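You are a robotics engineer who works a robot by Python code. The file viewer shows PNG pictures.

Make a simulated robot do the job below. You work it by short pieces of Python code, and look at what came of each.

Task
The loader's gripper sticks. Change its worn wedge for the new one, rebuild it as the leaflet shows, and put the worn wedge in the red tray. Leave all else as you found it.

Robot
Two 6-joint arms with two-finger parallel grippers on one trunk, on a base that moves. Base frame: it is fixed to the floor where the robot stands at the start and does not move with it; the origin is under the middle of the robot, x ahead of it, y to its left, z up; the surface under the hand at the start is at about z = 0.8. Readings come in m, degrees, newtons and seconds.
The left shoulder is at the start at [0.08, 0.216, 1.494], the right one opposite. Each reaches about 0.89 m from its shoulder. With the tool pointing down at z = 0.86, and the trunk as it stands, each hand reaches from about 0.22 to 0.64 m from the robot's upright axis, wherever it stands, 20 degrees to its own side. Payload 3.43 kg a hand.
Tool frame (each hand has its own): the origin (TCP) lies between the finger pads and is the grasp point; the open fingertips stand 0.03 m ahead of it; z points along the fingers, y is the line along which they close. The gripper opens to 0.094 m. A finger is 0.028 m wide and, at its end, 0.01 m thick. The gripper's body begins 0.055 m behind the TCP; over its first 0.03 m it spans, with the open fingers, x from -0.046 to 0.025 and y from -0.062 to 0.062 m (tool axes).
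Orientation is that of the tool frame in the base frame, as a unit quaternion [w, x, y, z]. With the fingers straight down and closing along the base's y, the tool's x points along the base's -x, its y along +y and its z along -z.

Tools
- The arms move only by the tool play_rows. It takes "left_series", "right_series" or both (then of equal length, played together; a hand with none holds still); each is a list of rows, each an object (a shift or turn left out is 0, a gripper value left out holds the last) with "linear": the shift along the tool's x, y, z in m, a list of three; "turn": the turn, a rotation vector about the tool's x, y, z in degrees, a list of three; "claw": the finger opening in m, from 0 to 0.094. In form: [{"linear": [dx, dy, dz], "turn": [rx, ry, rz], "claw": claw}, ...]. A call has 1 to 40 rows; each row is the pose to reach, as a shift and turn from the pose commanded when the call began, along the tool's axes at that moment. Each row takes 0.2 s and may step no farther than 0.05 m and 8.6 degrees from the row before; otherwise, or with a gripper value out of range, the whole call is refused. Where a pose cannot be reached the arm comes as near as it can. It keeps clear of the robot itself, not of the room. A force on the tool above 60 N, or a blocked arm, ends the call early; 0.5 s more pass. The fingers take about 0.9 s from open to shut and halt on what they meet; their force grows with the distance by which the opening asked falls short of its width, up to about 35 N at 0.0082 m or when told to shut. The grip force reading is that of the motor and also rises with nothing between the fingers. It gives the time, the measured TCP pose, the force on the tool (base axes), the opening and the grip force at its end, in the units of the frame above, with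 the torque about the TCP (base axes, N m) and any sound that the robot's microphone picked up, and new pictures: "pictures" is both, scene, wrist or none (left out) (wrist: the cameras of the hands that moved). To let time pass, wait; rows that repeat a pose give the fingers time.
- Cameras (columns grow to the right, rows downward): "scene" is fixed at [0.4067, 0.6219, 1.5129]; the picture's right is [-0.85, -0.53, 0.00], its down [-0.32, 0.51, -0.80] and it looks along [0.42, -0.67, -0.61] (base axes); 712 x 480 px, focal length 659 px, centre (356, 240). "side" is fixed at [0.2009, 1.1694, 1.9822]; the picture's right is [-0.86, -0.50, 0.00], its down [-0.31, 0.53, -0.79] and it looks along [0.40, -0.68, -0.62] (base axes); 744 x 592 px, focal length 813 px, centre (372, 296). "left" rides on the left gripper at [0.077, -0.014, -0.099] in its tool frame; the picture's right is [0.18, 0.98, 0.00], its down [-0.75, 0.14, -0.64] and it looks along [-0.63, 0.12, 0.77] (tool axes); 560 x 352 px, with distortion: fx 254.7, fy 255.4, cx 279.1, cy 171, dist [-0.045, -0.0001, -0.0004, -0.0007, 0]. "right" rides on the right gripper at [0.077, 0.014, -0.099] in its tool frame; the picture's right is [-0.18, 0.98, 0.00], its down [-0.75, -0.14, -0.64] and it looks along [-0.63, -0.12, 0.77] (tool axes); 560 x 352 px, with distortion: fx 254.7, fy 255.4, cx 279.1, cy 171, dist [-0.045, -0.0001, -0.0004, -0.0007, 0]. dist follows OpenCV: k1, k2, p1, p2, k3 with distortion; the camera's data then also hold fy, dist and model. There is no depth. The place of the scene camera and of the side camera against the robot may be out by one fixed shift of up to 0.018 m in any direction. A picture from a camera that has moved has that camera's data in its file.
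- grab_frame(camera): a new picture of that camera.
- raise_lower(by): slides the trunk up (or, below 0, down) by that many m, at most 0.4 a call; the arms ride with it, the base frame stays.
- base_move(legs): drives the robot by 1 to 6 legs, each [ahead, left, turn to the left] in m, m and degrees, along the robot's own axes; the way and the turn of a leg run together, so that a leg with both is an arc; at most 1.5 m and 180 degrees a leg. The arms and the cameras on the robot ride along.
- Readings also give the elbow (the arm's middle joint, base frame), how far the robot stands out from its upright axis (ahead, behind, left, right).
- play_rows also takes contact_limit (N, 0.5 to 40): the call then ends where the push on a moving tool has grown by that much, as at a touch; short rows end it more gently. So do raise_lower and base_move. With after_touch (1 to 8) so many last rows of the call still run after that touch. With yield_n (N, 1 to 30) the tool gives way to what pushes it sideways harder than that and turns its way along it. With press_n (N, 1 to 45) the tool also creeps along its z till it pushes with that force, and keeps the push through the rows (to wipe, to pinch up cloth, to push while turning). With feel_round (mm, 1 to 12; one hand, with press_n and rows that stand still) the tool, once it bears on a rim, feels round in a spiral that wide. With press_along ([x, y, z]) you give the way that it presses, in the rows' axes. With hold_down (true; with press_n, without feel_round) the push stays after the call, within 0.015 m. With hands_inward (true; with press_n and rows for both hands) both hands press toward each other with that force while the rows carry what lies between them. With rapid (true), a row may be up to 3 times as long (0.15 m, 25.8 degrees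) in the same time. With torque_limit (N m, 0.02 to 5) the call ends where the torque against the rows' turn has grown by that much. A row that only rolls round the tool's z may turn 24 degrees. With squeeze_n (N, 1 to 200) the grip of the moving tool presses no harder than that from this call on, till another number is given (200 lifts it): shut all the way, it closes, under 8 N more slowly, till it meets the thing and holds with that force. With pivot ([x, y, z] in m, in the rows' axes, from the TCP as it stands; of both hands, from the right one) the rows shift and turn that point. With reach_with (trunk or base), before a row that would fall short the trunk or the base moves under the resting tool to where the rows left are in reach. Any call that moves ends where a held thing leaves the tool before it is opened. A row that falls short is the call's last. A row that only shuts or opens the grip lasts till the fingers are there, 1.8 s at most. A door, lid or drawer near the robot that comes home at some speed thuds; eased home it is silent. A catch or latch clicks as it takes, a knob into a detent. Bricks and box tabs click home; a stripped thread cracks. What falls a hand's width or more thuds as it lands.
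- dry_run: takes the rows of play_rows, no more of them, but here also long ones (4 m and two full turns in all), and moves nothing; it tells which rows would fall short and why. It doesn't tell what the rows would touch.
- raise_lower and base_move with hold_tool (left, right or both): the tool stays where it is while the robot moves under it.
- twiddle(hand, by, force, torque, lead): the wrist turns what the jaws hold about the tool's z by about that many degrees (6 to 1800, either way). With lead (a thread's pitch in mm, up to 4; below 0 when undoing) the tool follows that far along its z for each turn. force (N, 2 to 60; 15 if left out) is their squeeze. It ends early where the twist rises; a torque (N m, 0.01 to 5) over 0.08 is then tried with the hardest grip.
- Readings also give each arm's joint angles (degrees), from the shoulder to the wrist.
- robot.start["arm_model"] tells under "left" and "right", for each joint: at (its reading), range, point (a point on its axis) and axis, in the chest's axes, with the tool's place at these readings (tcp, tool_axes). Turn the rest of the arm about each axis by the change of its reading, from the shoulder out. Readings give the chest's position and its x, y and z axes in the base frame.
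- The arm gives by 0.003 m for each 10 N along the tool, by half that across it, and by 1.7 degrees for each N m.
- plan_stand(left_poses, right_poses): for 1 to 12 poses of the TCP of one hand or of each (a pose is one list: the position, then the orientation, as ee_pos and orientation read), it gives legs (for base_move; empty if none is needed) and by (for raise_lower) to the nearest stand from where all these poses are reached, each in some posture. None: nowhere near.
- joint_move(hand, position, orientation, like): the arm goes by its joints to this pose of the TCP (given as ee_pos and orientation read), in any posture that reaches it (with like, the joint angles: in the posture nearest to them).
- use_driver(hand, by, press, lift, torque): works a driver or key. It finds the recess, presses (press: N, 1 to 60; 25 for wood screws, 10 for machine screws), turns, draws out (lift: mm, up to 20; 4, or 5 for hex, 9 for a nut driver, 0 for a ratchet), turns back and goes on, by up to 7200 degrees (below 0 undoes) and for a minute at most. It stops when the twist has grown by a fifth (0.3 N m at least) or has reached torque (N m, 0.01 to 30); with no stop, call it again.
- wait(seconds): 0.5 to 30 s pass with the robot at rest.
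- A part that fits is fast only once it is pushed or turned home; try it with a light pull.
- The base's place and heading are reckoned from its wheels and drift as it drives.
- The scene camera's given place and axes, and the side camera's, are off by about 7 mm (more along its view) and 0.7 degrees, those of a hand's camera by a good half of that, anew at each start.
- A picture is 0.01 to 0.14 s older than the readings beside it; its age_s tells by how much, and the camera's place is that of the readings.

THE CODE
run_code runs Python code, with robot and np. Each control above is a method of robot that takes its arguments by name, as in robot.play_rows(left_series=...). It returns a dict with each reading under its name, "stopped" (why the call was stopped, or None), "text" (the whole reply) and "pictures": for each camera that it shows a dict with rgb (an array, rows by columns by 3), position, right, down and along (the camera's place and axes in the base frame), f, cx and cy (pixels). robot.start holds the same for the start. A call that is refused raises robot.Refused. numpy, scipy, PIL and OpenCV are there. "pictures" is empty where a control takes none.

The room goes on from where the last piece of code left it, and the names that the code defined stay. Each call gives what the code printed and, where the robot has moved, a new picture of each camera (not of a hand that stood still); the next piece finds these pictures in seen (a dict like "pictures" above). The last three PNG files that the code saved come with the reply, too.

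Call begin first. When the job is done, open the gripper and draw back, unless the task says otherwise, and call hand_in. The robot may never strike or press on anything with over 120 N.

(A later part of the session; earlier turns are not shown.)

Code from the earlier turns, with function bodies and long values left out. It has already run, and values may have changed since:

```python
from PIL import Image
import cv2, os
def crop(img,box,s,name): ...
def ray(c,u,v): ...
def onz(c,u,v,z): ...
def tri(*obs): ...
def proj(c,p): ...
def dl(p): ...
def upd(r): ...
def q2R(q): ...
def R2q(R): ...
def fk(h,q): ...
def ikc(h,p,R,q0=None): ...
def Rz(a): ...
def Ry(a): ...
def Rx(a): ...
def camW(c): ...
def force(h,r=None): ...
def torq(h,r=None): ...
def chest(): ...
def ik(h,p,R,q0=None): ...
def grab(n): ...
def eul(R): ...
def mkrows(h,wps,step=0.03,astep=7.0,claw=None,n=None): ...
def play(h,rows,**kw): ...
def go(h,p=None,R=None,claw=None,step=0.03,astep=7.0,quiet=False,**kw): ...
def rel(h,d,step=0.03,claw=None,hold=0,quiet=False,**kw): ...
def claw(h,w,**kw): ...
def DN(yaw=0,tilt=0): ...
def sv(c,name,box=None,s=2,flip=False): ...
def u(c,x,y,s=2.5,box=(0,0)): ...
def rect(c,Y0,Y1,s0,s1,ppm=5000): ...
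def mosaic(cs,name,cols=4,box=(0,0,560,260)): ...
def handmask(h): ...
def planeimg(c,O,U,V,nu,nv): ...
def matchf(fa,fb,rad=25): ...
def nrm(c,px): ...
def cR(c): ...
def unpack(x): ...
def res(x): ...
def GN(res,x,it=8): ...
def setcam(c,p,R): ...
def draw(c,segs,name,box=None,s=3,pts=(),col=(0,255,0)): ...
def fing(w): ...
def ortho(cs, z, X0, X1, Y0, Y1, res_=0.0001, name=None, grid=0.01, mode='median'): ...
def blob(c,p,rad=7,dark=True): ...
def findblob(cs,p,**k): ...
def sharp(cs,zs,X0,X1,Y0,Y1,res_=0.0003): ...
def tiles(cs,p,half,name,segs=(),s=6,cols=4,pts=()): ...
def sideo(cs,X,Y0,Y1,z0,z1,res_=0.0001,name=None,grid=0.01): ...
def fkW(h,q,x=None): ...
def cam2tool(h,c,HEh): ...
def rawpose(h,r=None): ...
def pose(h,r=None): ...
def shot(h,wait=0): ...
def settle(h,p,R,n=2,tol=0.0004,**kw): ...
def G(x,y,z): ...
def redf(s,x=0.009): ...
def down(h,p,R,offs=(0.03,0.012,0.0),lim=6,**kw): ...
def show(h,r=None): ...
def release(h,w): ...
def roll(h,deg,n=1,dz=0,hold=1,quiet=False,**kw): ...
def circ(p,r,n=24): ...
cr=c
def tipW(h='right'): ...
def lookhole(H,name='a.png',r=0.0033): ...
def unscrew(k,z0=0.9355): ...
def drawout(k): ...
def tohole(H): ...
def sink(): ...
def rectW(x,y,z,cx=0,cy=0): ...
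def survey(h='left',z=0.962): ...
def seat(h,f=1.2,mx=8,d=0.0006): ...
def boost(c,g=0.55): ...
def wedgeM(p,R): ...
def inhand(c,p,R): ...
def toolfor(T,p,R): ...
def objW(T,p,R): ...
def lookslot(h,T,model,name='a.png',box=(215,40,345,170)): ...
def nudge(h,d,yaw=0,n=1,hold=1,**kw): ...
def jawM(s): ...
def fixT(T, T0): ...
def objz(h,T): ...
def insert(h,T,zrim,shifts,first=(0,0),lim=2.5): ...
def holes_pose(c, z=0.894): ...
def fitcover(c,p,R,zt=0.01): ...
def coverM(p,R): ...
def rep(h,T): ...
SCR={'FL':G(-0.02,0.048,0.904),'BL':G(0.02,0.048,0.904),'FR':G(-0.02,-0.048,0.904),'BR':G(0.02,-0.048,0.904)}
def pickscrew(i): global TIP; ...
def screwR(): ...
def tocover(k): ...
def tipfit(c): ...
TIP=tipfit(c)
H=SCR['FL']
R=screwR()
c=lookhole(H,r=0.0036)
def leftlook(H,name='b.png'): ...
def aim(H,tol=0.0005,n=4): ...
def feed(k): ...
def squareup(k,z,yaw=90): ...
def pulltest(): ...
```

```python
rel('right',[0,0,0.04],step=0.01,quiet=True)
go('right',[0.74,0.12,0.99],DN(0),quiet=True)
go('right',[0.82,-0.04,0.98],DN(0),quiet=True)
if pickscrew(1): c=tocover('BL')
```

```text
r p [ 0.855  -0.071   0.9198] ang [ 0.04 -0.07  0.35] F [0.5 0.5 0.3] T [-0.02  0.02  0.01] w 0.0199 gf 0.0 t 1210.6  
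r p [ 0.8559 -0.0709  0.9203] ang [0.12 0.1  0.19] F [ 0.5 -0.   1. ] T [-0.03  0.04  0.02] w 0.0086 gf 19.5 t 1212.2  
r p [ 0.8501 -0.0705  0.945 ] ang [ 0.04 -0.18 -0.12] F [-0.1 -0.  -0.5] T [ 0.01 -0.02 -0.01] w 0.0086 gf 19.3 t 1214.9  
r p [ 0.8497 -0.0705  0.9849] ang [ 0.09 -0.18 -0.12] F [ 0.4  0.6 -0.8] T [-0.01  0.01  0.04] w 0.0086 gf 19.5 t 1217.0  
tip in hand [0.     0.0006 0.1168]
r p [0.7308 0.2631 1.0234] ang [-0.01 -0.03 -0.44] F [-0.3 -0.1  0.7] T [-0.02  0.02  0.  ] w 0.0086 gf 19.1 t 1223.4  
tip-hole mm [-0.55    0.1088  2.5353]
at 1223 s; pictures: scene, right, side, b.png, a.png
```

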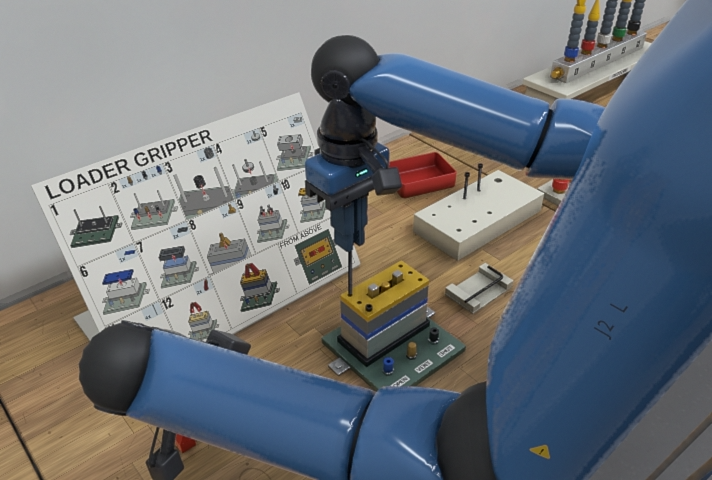

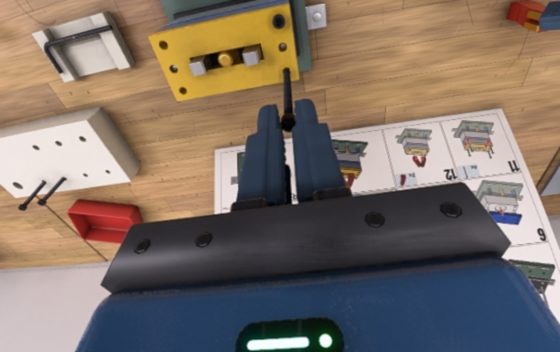

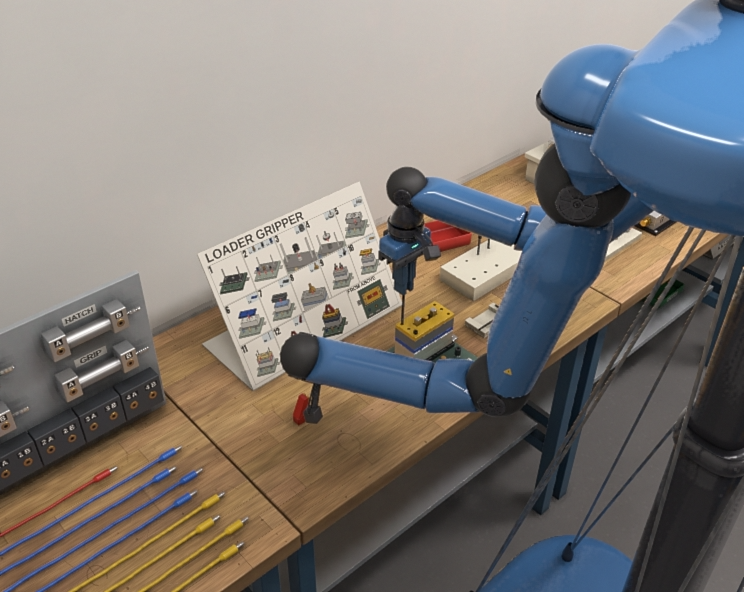

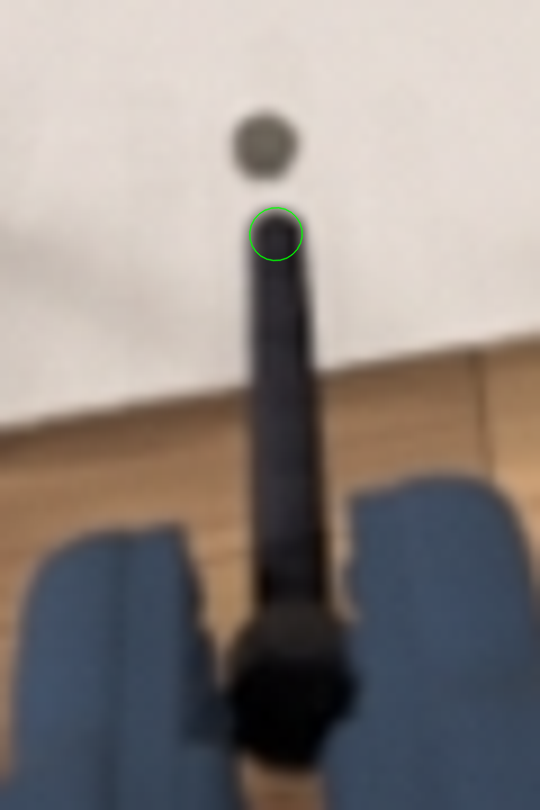

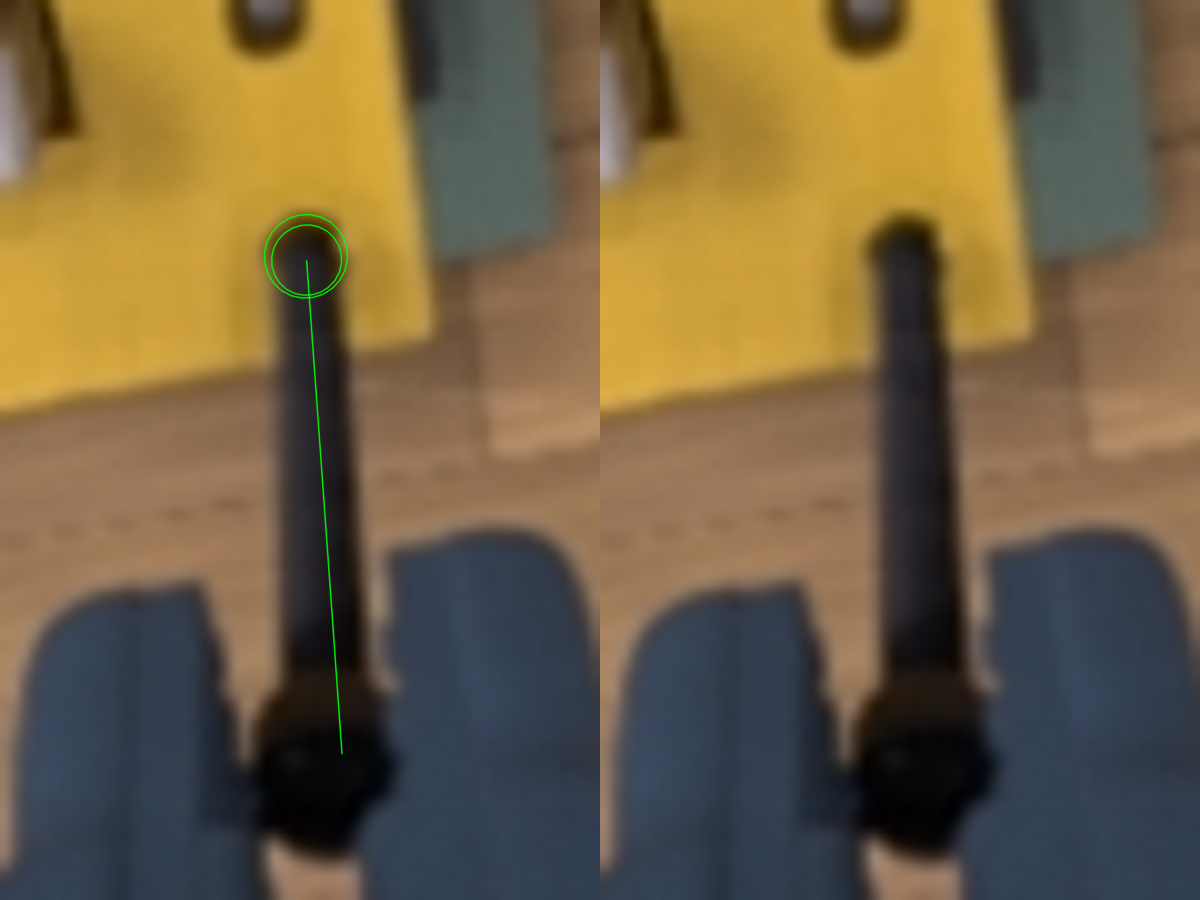

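```python
def startscrew(k):
    if not feed(k) or tipW()[2]>0.8235: return False
    squareup(k,0.9385)
    r=upd(robot.twiddle(hand='right',by=720,force=20,lead=0.8));show('right')
    if r['stopped'] or pulltest()>-3: return False
    rel('right',[0,0,0.04],step=0.01,quiet=True)
    go('right',[0.74,0.12,0.99],DN(0),quiet=True)
    return True
if startscrew('BL'):
    go('right',[0.82,-0.08,0.98],DN(0),quiet=True)
    if pickscrew(2): c=tocover('BR')
```

```text
aim [ 0.55 -0.11 -2.54]
  aim [ 0.45 -0.16 -2.03]
r p [0.732  0.263  1.0141] ang [-0.    0.02 -0.48] F [-0.2  0.8 -1. ] T [ 0.02 -0.02  0.02] w 0.0086 gf 19.5 t 1226.2  
r p [0.7314 0.263  0.9399] ang [-0.03  0.21 -0.3 ] F [ 1.6  2.6 -1.8] T [ 0.04 -0.05 -0.01] w 0.0086 gf 19.4 t 1236.7 TOUCH in row 7 ( 
[0.7318 0.263  0.823 ]
r p [0.7312 0.2621 0.939 ] ang [-0.   -0.17 -0.63] F [ 0.2 -0.6 -0.5] T [ 0.04 -0.02  0.01] w 0.0155 gf 0.0 t 1238.2  
r p [0.7315 0.263  0.9396] ang [90.07 -0.06  0.4 ] F [-0.3 -0.5  0.4] T [ 0.02 -0.03  0.03] w 0.0155 gf 0.1 t 1242.6  
r p [0.7315 0.2636 0.9374] ang [-90.59  -0.02   0.42] F [-0.9 -0.8 -0.2] T [0. 0. 0.] w 0.0161 gf 0.2 t 1279.9  ['fingers rolled: 720.0', 'strokes: 5']
r p [0.7316 0.2627 0.937 ] ang [-90.59   0.1    0.43] F [ 2.1 -2.3  0.9] T [-0.05 -0.01 -0.06] w 0.0087 gf 22.4 t 1281.5  
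r p [0.7316 0.2628 0.9374] ang [-90.59   0.11   0.37] F [ 2.  -1.3 -3.5] T [-0.02 -0.03  0.  ] w 0.0087 gf 22.6 t 1282.4  
r p [0.7308 0.2635 0.9368] ang [-90.59   0.11   0.37] F [-0.2  0.3 -0.3] T [ 0.02  0.03 -0.02] w 0.0158 gf 0.1 t 1284.1  
r p [ 0.8492 -0.1106  0.9204] ang [ 0.24  0.21 -0.1 ] F [-0.9 -0.4  0. ] T [-0.02  0.02 -0.02] w 0.02 gf 0.1 t 1294.8  
r p [ 0.8495 -0.11    0.9208] ang [ 0.26  0.2  -0.16] F [-0.8  0.1  0.1] T [ 0.03 -0.01  0.  ] w 0.0082 gf 18.9 t 1296.3  
r p [ 0.8496 -0.1102  0.945 ] ang [ 0.22 -0.06  0.2 ] F [ 0.6  0.4 -0.6] T [-0.02 -0.02  0.  ] w 0.0082 gf 19.2 t 1298.3  
r p [ 0.8501 -0.1102  0.9849] ang [ 0.23 -0.06  0.2 ] F [-0.2  0.5  0.4] T [-0.02 -0.02 -0.01] w 0.0082 gf 18.5 t 1300.2  
tip in hand [-0.0003  0.0004  0.1173]
r p [0.7312 0.1669 1.0237] ang [ 0.18 -0.13  0.08] F [ 0.3  0.2 -0.6] T [-0.01 -0.    0.  ] w 0.0082 gf 19.0 t 1306.2  
tip-hole mm [0.2593 0.7522 2.4667]
at 1306 s; pictures: scene, right, side, b.png, a.png
```

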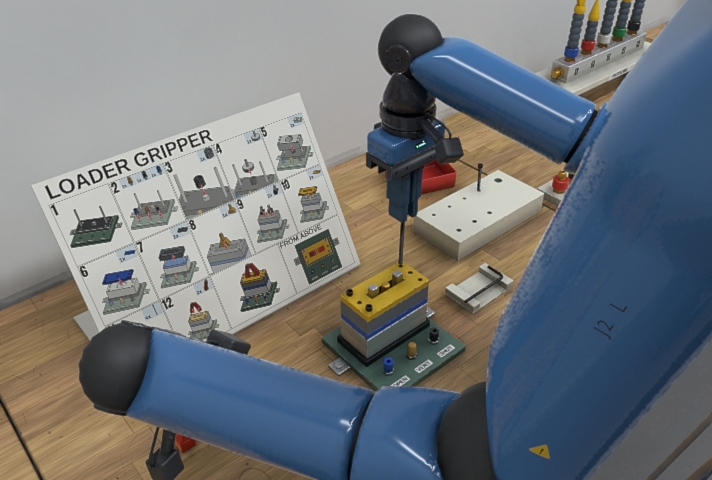

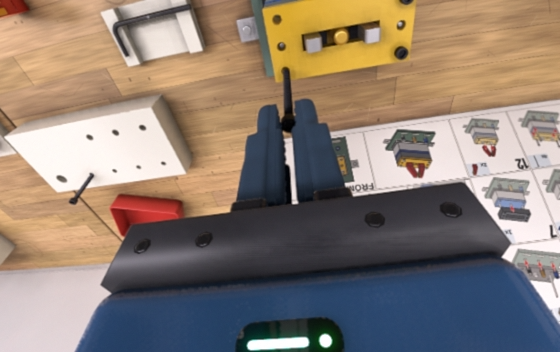

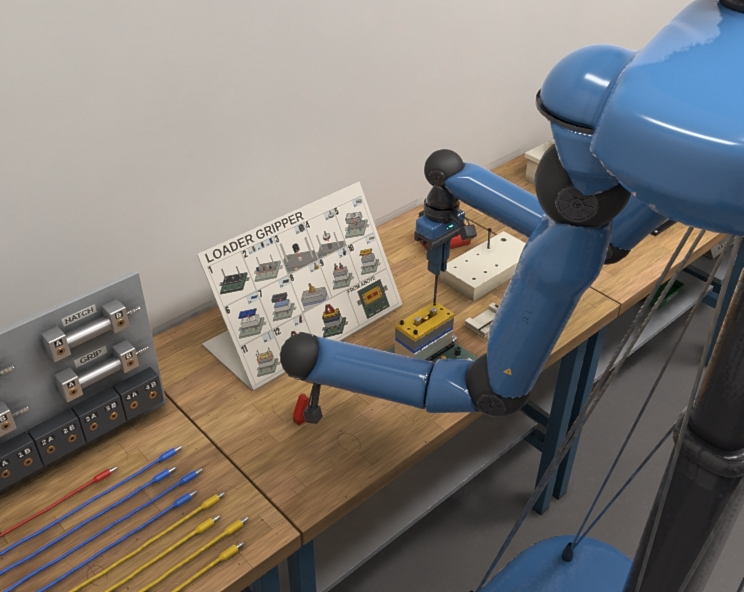

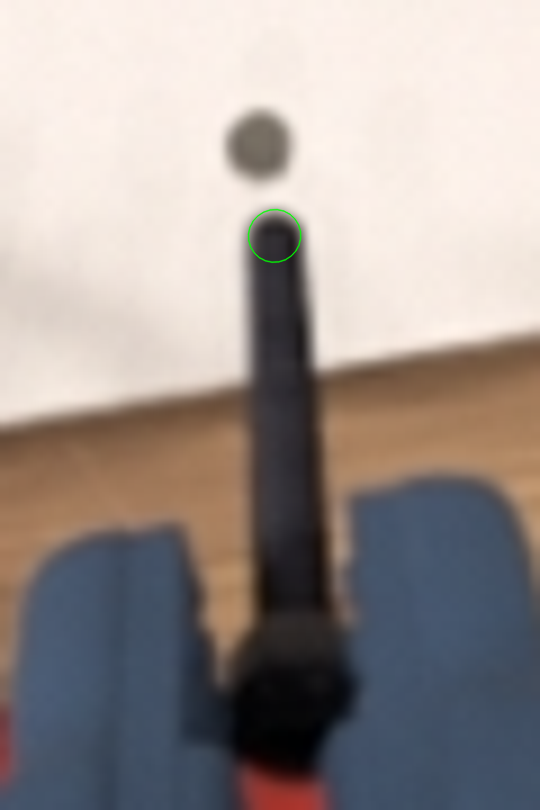

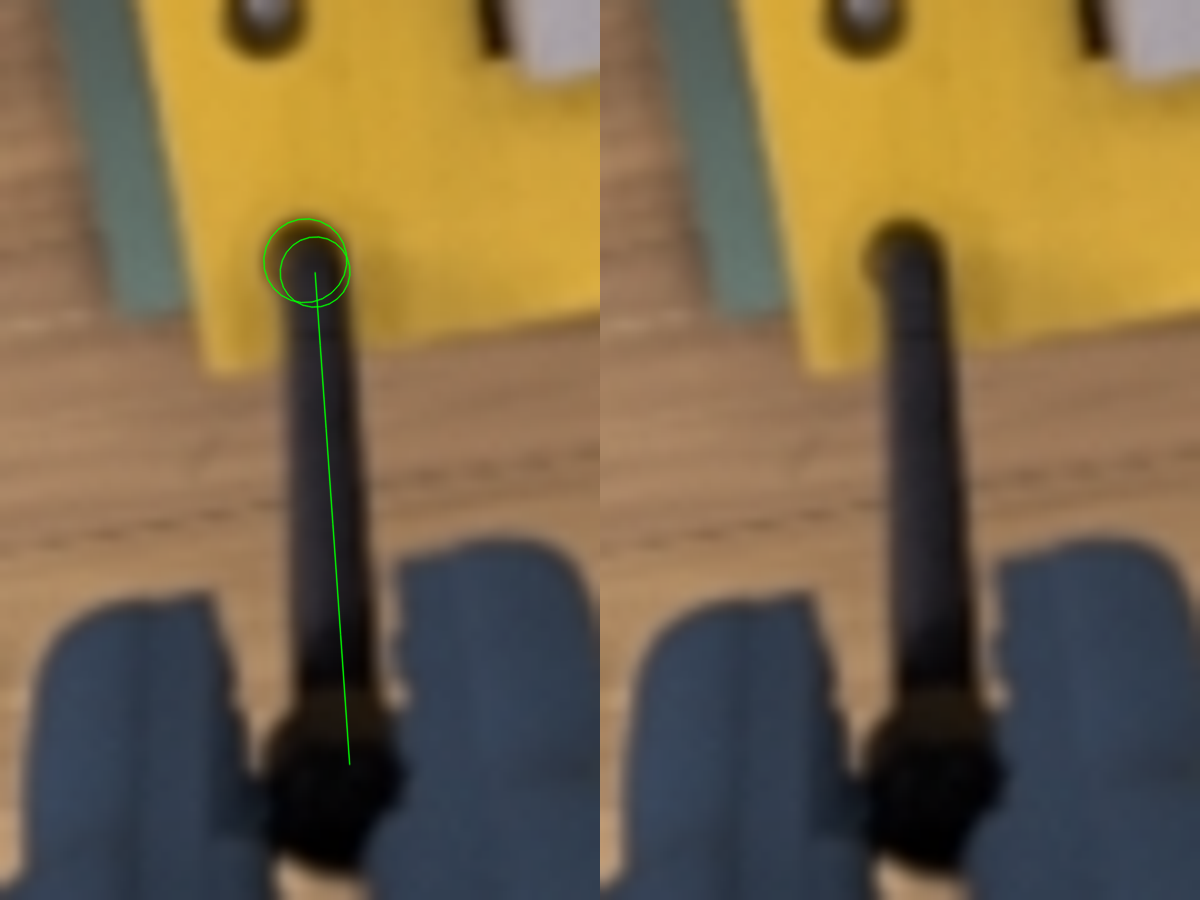

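```python
if startscrew('BR'):
    go('right',[0.82,-0.12,0.98],DN(0),quiet=True)
    if pickscrew(3): c=tocover('FR')
```

```text
aim [-0.26 -0.75 -2.47]
  aim [-0.42 -0.44 -2.63]
  aim [ 0.66  0.75 -3.25]
  aim [-0.34 -0.24 -2.14]
r p [0.7308 0.167  1.0151] ang [ 0.17 -0.48 -0.3 ] F [ 0.   0.  -0.3] T [-0.01 -0.06  0.  ] w 0.0082 gf 19.2 t 1310.0  
r p [0.7311 0.1669 0.9393] ang [ 0.19 -0.11 -0.3 ] F [-0.3  1.7  1.7] T [0.02 0.03 0.  ] w 0.0082 gf 19.5 t 1320.9 TOUCH in row 8 ( 
[0.7312 0.1667 0.822 ]
r p [0.7313 0.1664 0.9396] ang [ 0.19 -0.13 -0.29] F [ 0.8 -0.7  0.4] T [ 0.01 -0.02  0.  ] w 0.0155 gf 0.1 t 1322.0  
r p [0.7319 0.1674 0.9391] ang [89.96  0.02  0.38] F [-0.4 -0.4  0.6] T [ 0.01 -0.02 -0.01] w 0.0155 gf 0.0 t 1326.3  
r p [0.732  0.1679 0.9374] ang [-90.68  -0.12   0.59] F [-0.3 -0.7  0.9] T [0.03 0.01 0.02] w 0.0169 gf 0.1 t 1364.0  ['fingers rolled: 720.0', 'strokes: 5']
r p [0.7315 0.168  0.9368] ang [-90.68  -0.41   0.59] F [-1.  -0.3  1.4] T [ 0.02 -0.02  0.01] w 0.0089 gf 24.2 t 1365.6  
r p [0.7311 0.1679 0.937 ] ang [-90.68  -0.44   0.56] F [-0.5  0.8 -4.2] T [-0.02  0.03  0.03] w 0.0089 gf 24.5 t 1366.5  
r p [0.7321 0.1679 0.9374] ang [-90.71  -0.14   0.95] F [-0.6  0.4  0.3] T [-0.01  0.01 -0.01] w 0.0158 gf 0.0 t 1368.0  
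r p [ 0.8523 -0.1502  0.9237] ang [ 0.06 -0.12 -0.1 ] F [-0.4  0.7  0.2] T [-0.04 -0.    0.02] w 0.0199 gf 0.1 t 1378.8  ['right hand out of reach, approached as far as the arm can: row 1 (row 1: the arm is stretched; short by 0.004 m and 0.0 degrees)']
r p [ 0.8523 -0.1502  0.9237] ang [ 0.06 -0.12 -0.1 ] F [-0.4  0.7  0.2] T [-0.04 -0.    0.02] w 0.0199 gf 0.1 t 1378.8  ['right hand out of reach, approached as far as the arm can: row 1 (row 1: the arm is stretched; short by 0.004 m and 0.0 degrees)']
r p [ 0.8519 -0.1503  0.9229] ang [ 0.09 -0.13 -0.16] F [-0.2  0.2  0.2] T [-0.03  0.02  0.03] w 0.0076 gf 26.5 t 1380.0  
r p [ 0.8495 -0.151   0.9455] ang [ 0.11 -0.06 -0.12] F [ 0.4  0.7 -0.1] T [ 0.01  0.   -0.01] w 0.0076 gf 27.0 t 1382.3  
r p [ 0.8491 -0.1507  0.9844] ang [-0.4  -0.12 -0.11] F [ 0.4 -0.7  0. ] T [-0.    0.01  0.02] w 0.0076 gf 26.6 t 1384.3  
tip in hand [0.0002 0.     0.1194]
r p [0.6914 0.1669 1.0267] ang [ 0.06  0.41 -0.23] F [-0.2  0.3  0.1] T [ 0.   -0.01  0.03] w 0.0076 gf 27.0 t 1390.4  
tip-hole mm [ 1.017  -0.5264  3.3456]
at 1390 s; pictures: scene, right, side, b.png, a.png
```

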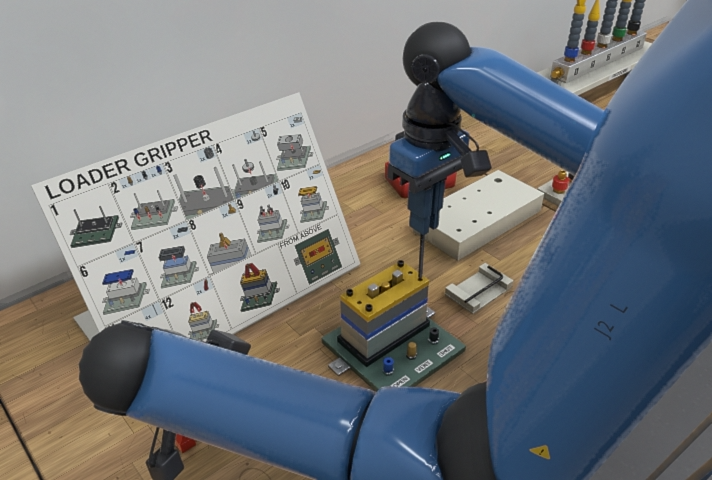

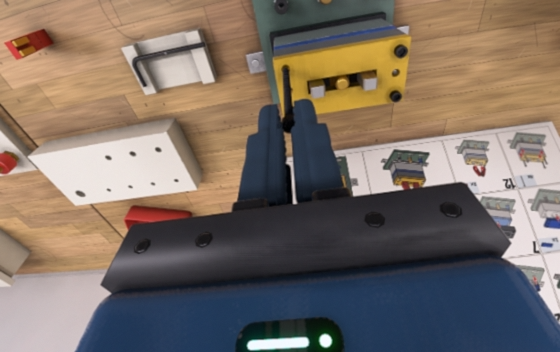

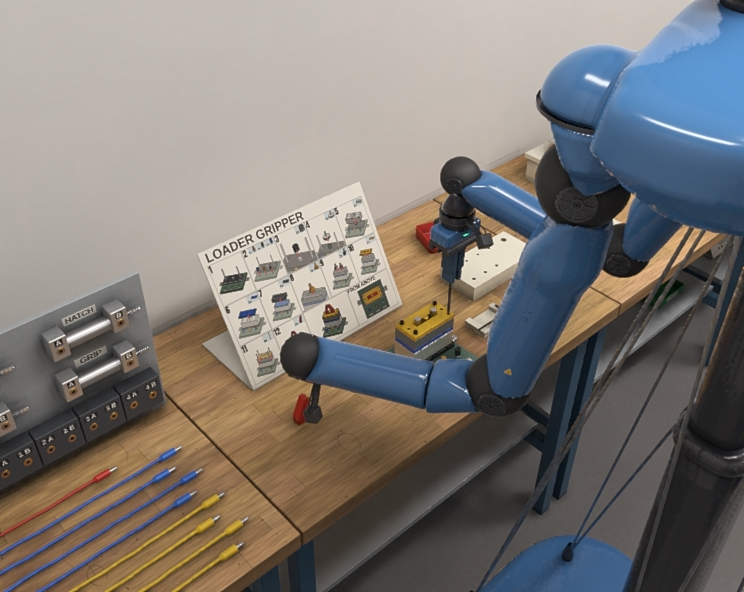

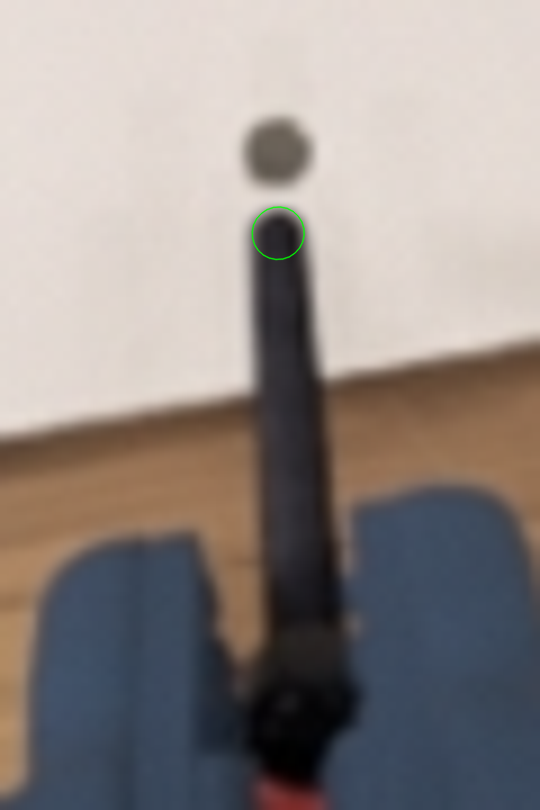

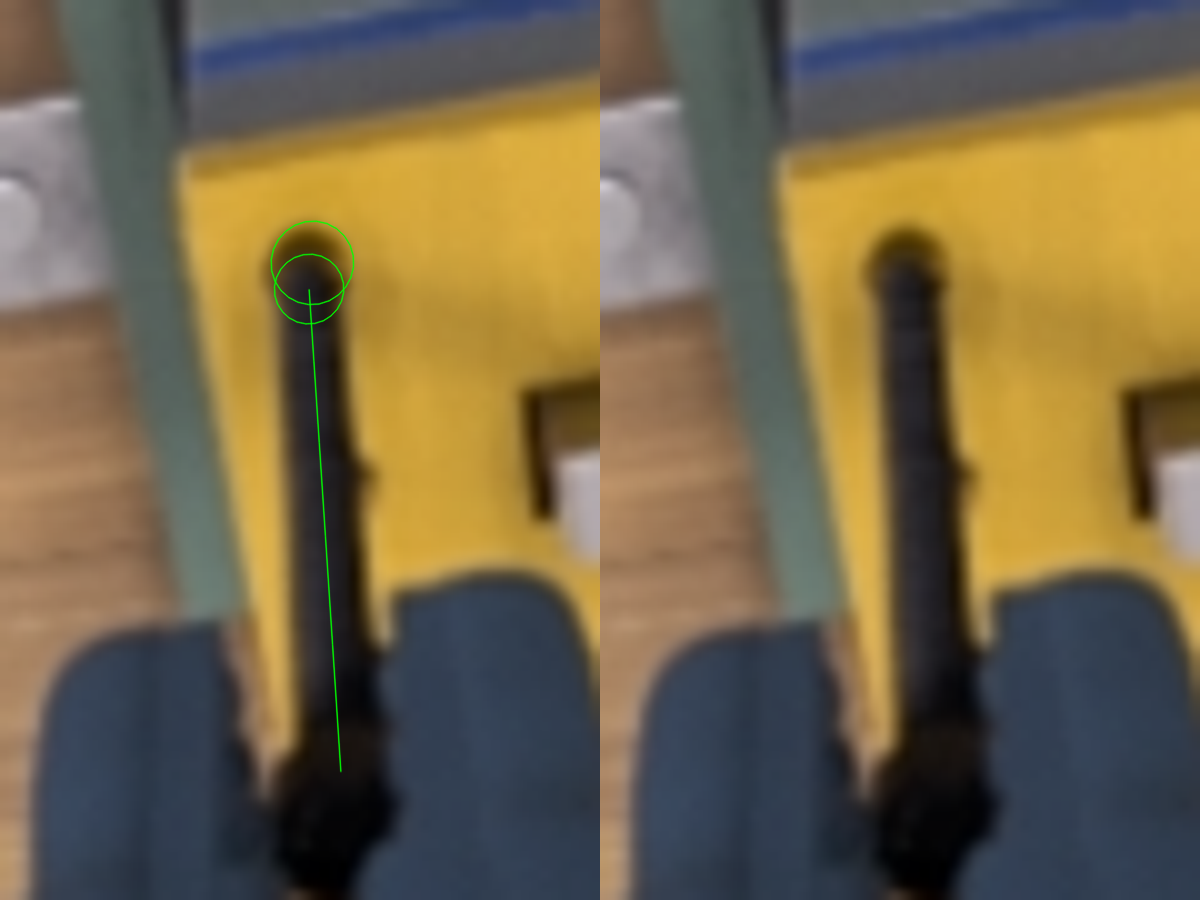

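```python
print(startscrew('FR'))
```

```text
aim [-1.02  0.53 -3.35]
  aim [ 0.33 -0.06 -3.3 ]
r p [0.6904 0.1673 1.0167] ang [ 0.07  0.36 -0.25] F [-0.3 -0.4 -0.7] T [-0.    0.01  0.  ] w 0.0076 gf 26.6 t 1393.0  
r p [0.6917 0.1678 0.9422] ang [-0.36  0.35 -0.19] F [-0.2 -0.2  0.2] T [ 0.02 -0.    0.04] w 0.0076 gf 26.6 t 1404.0 TOUCH in row 8 ( 
[0.6923 0.1675 0.8228]
r p [0.6924 0.1675 0.9424] ang [-0.42  0.35 -0.19] F [ 1.  -0.1 -0.3] T [-0.03  0.   -0.04] w 0.0158 gf 0.1 t 1405.1  
r p [0.6916 0.1669 0.9378] ang [89.72 -0.24 -0.24] F [-0.1 -0.3  0.5] T [ 0.   -0.01  0.01] w 0.0158 gf 0.0 t 1409.6  
r p [0.6919 0.1681 0.9362] ang [-90.56  -0.12   0.24] F [-0.  -1.2 -0.8] T [ 0.01 -0.01  0.  ] w 0.016 gf 0.0 t 1447.6  ['fingers rolled: 720.0', 'strokes: 5']
r p [0.6911 0.1682 0.9361] ang [-90.51  -0.09  -0.02] F [-0.6  1.2 -0.1] T [-0.01 -0.06  0.  ] w 0.0092 gf 23.9 t 1449.0  
r p [0.6911 0.1682 0.9361] ang [-90.51  -0.11  -0.05] F [-0.9  1.2 -7.2] T [ 0.05 -0.05  0.01] w 0.0092 gf 23.9 t 1449.9  
r p [0.6921 0.1679 0.9363] ang [-90.51  -0.03   0.01] F [ 0.8  0.5 -0.4] T [-0.03 -0.01  0.01] w 0.0161 gf 0.0 t 1451.4  
True
at 1456 s; pictures: scene, right, side
```

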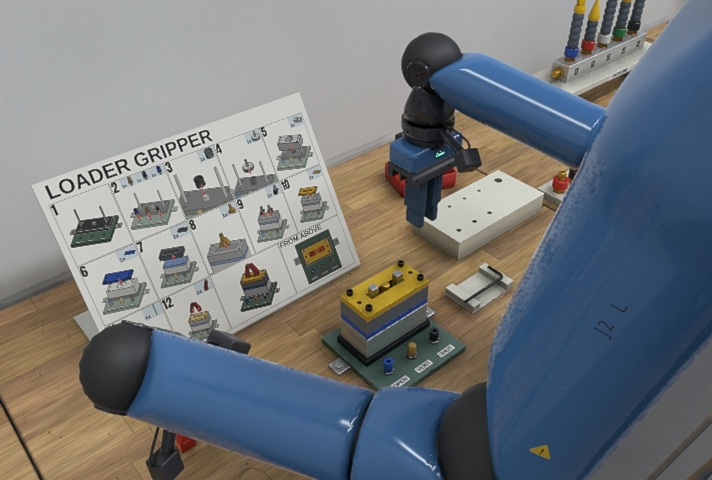

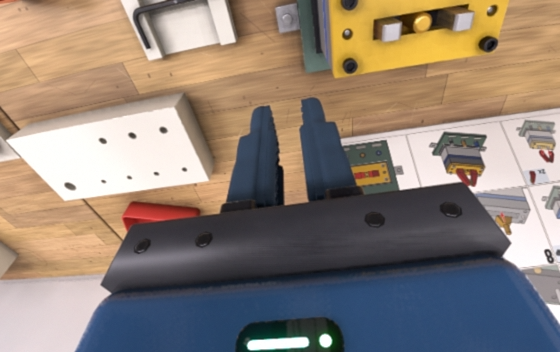

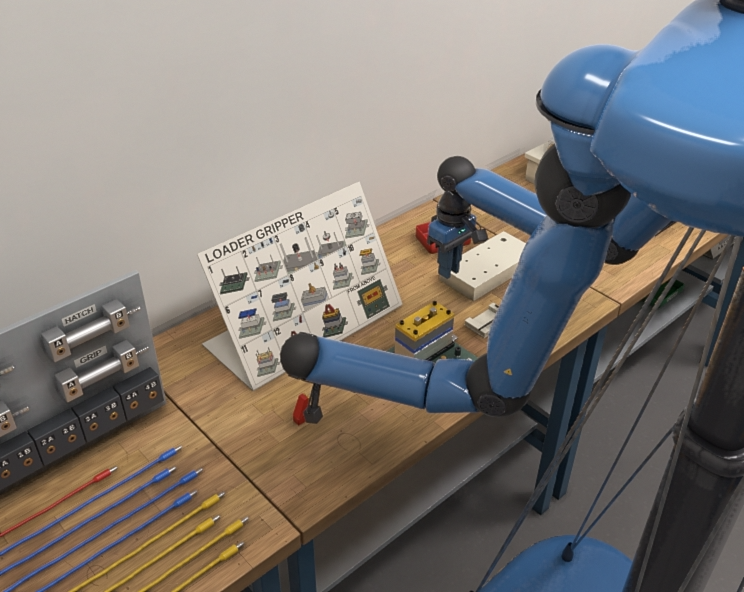

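```python
def rundown(k,z=0.9375,by=1080):
    H=SCR[k];p=np.array([H[0],H[1],z])
    go('right',p+[0,0,0.035],DN(90),claw=0.017,quiet=True)
    r=down('right',p,DN(90),offs=(0.018,0.007,0),lim=4)
    if r['stopped']: return r
    r=upd(robot.twiddle(hand='right',by=by,force=25,lead=0.8,torque=0.3));show('right');return r
r=rundown('FL')
c=shot('left');u0,v0=proj(c,G(0,0,0.91)).astype(int);sv(c,'a.png',(u0-50,v0-30,u0+50,v0+30),11,True)
```

```text
r p [0.691  0.2627 0.9373] ang [89.86  0.06 -0.08] F [ 0.2 -0.2 -0.6] T [-0.    0.01 -0.02] w 0.0172 gf 0.2 t 1461.2  
r p [0.6929 0.2636 0.9343] ang [25.04 -0.26 -0.19] F [-0.2 -0.2 -0.9] T [0.01 0.   0.  ] w 0.0163 gf 0.0 t 1526.6 it turns too hard, or the strokes slip, at about 0.12 N m ['fingers rolled: 950.0', 'strokes: 8', 'stopped: it turns too hard, or the strokes slip, at about 0.12 N m']
at 1527 s; pictures: scene, right, side, a.png
```

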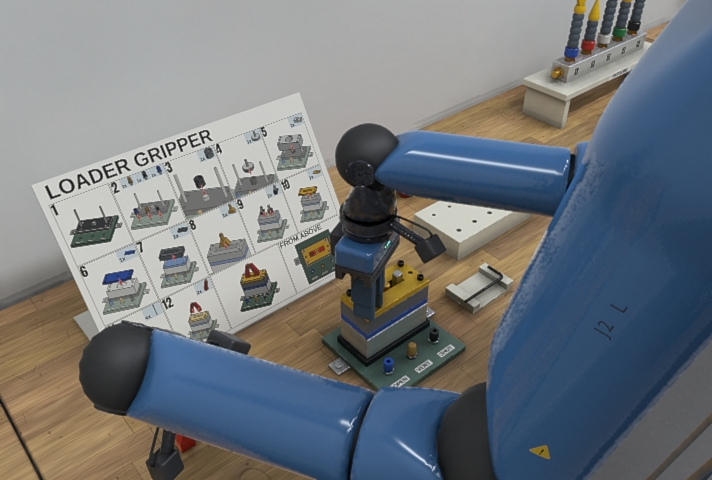

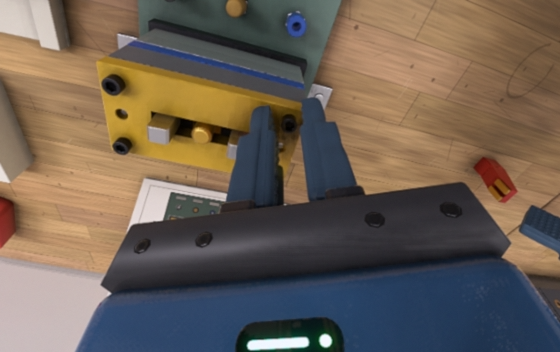

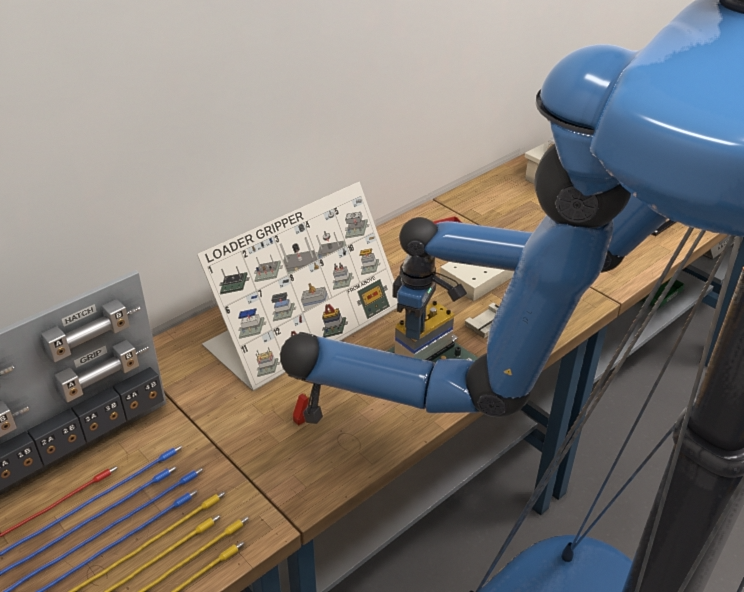

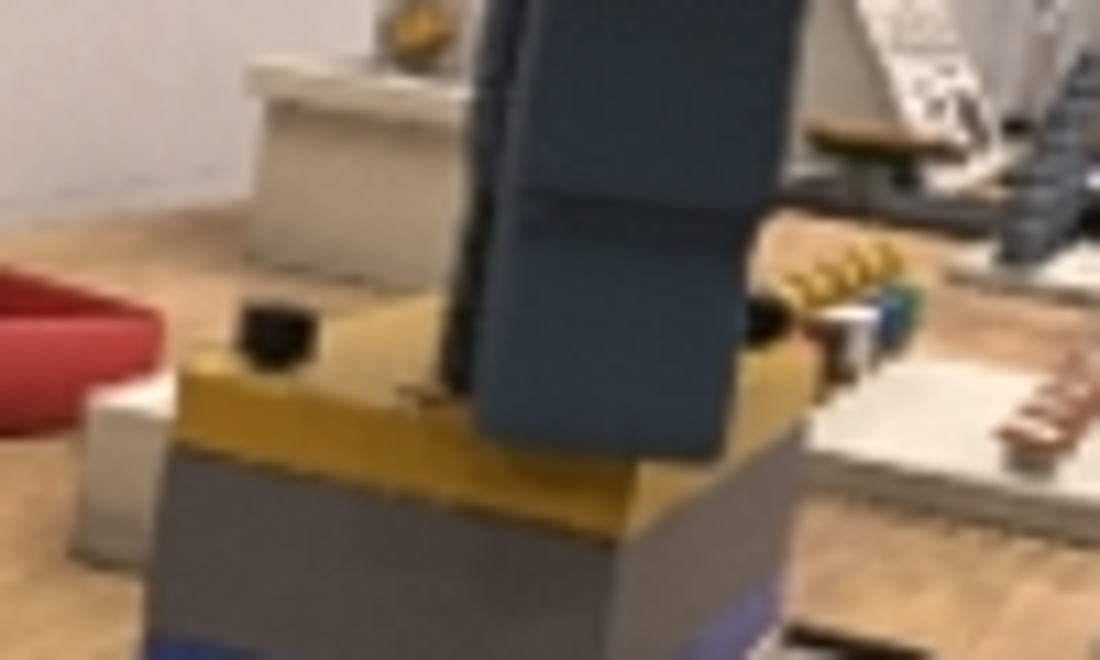

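```python
for k in ('BR','FR'):
    rel('right',[0,0,0.035],step=0.01,quiet=True)
    r=rundown(k,0.9383)
    if not r['stopped']:
        r=upd(robot.twiddle(hand='right',by=360,force=25,lead=0.8,torque=0.3));show('right')
```

```text
r p [0.7307 0.1667 0.9394] ang [89.92  0.04  0.01] F [-0.4 -0.2 -0.1] T [0.03 0.01 0.  ] w 0.0163 gf 0.0 t 1532.9  
r p [0.7319 0.1669 0.9364] ang [-89.92  -0.11   0.24] F [ 0.3  0.2 -0.2] T [-0.02  0.   -0.01] w 0.0165 gf 0.1 t 1592.4  ['fingers rolled: 1080.0', 'strokes: 7']
r p [0.7323 0.1664 0.9367] ang [-89.46   0.03  -0.08] F [ 0.1 -0.4 -0.6] T [0.03 0.03 0.03] w 0.0169 gf 0.0 t 1618.2  ['fingers rolled: 360.0', 'strokes: 3']
r p [0.6925 0.1671 0.9389] ang [89.82  0.17 -0.1 ] F [ 0.2 -0.2  0.6] T [-0.02 -0.02  0.01] w 0.0169 gf 0.1 t 1627.8  
r p [0.6915 0.1668 0.9357] ang [-90.34  -0.11  -0.16] F [ 0.3 -0.2 -0.6] T [ 0.01 -0.01 -0.03] w 0.0166 gf 0.0 t 1687.5  ['fingers rolled: 1080.0', 'strokes: 7']
r p [0.6918 0.1674 0.9365] ang [-90.8   -0.22  -0.16] F [-0.9 -0.8  0.5] T [ 0.01  0.03 -0.01] w 0.0162 gf 0.1 t 1713.8  ['fingers rolled: 360.0', 'strokes: 3']
at 1714 s; pictures: scene, right, side
```

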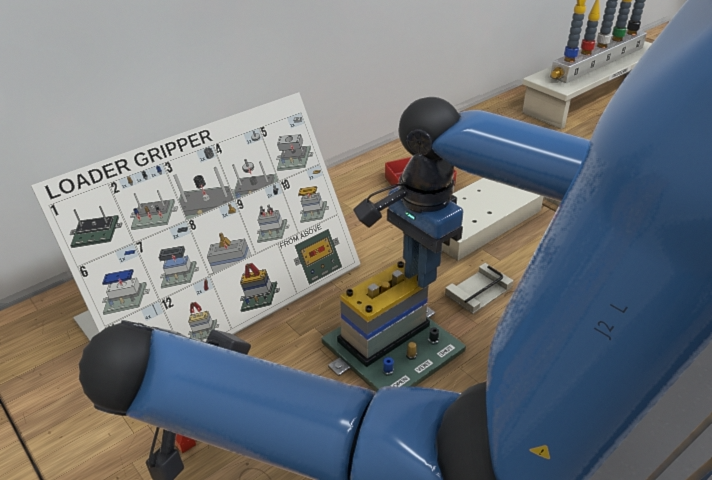

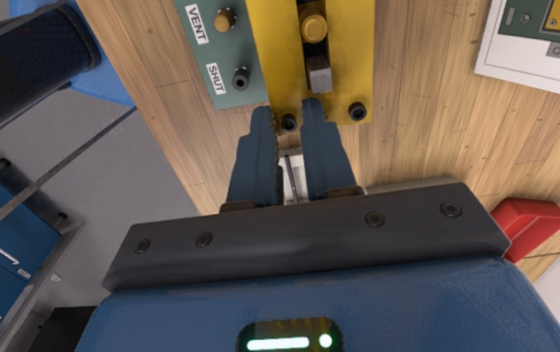

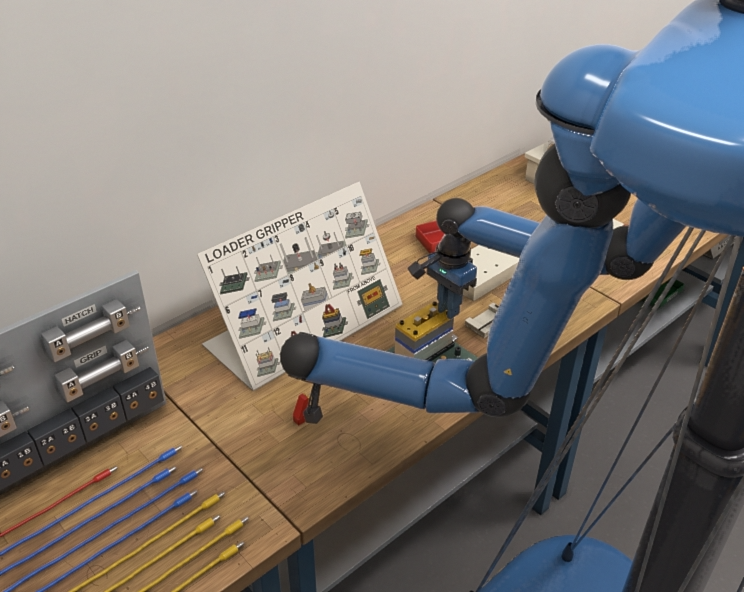

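```python
rel('right',[0,0,0.035],step=0.01,quiet=True)
r=rundown('BL',0.9383)
if not r['stopped']:
    r=upd(robot.twiddle(hand='right',by=360,force=25,lead=0.8,torque=0.3));show('right')
rel('right',[0,0,0.04],step=0.01,quiet=True)
go('right',[0.70,0.07,0.985],DN(60,10),claw=0.094,quiet=True)
go('right',[0.69,0.10,0.94],DN(70,40))
go('left',[0.69,0.33,0.94],DN(-70,40))
segs=[circ(SCR[k]+[0,0,z],0.005) for k in SCR for z in (0,0.0055)]
ims=[]
for h,y in (('left',0.048),('right',-0.048)):
    c=shot(h,0.5);u0,v0=proj(c,G(0,y,0.908)).astype(int)
    ims.append(draw(c,segs,None,(u0-70,v0-30,u0+70,v0+35),9)[::-1,::-1])
Image.fromarray(np.vstack(ims)).save('a.png')
```

```text
r p [0.7056 0.1938 0.9722] ang [-145.68   -0.39   -0.14] F [-0.5 -0.8 -0.7] T [-0.01  0.01 -0.01] w 0.0162 gf 0.2 t 1717.0  ['right hand out of reach, approached as far as the arm can: row 9 (row 9: joint 6 at its end (1 is at the shoulder); short by 0.006 m and 7.0 degrees)']
r p [0.7053 0.1939 0.9723] ang [-145.46   -0.5    -0.08] F [ 0.2  0.1 -0.7] T [ 0.02 -0.03 -0.02] w 0.0162 gf 0.0 t 1717.4  ['right hand out of reach, approached as far as the arm can: row 1 (row 1: joint 6 at its end (1 is at the shoulder); short by 0.005 m and 7.0 degrees)']
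r p [0.7061 0.1932 0.9722] ang [-145.98   -0.48   -0.11] F [-0.5 -0.4 -0.6] T [ 0.01 -0.02  0.04] w 0.0162 gf 0.1 t 1717.9  ['right hand out of reach, approached as far as the arm can: row 1 (row 1: joint 6 at its end (1 is at the shoulder); short by 0.005 m and 7.0 degrees)']
r p [0.707  0.1919 0.9719] ang [-145.98   -0.42   -0.08] F [-0.7 -0.4  0.2] T [ 0.02 -0.    0.  ] w 0.0162 gf 0.1 t 1718.4  ['right hand out of reach, approached as far as the arm can: row 1 (row 1: joint 6 at its end (1 is at the shoulder); short by 0.005 m and 7.0 degrees)']
r p [0.707  0.1919 0.9719] ang [-145.98   -0.42   -0.08] F [-0.7 -0.4  0.2] T [ 0.02 -0.    0.  ] w 0.0162 gf 0.1 t 1718.4  ['right hand out of reach, approached as far as the arm can: row 1 (row 1: joint 6 at its end (1 is at the shoulder); short by 0.005 m and 7.0 degrees)']
r p [0.7062 0.1925 0.9714] ang [-145.98   -0.54   -0.14] F [ 0.1 -0.4 -0.1] T [-0.01  0.02 -0.05] w 0.0 gf 13.6 t 1720.7 the jaws are shut, and hold nothing ['fingers rolled: 0.0', 'strokes: 0', 'stopped: the jaws are shut, and hold nothing']
r p [0.7074 0.1912 1.0115] ang [-145.93   -0.48   -0.12] F [0.4 0.6 0.6] T [0.02 0.02 0.01] w 0.0938 gf 0.1 t 1722.9  ['right hand out of reach, approached as far as the arm can: row 1 (row 1: joint 6 at its end (1 is at the shoulder); short by 0.004 m and 7.0 degrees)']
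r p [0.7078 0.1904 1.012 ] ang [-146.43   -0.95    0.27] F [ 0.5 -0.   0.3] T [-0.02  0.02 -0.04] w 0.0938 gf 0.2 t 1723.6  ['right hand out of reach, approached as far as the arm can: row 1 (row 1: joint 6 at its end (1 is at the shoulder); short by 0.005 m and 7.0 degrees)']
l p [0.6908 0.3297 0.9403] ang [-70.16  12.74 -37.06] F [-0.1  0.6 -0.8] T [-0.01  0.03  0.01] w 0.0939 gf 0.1 t 1725.1
at 1726 s; pictures: scene, right, left, side, a.png
```

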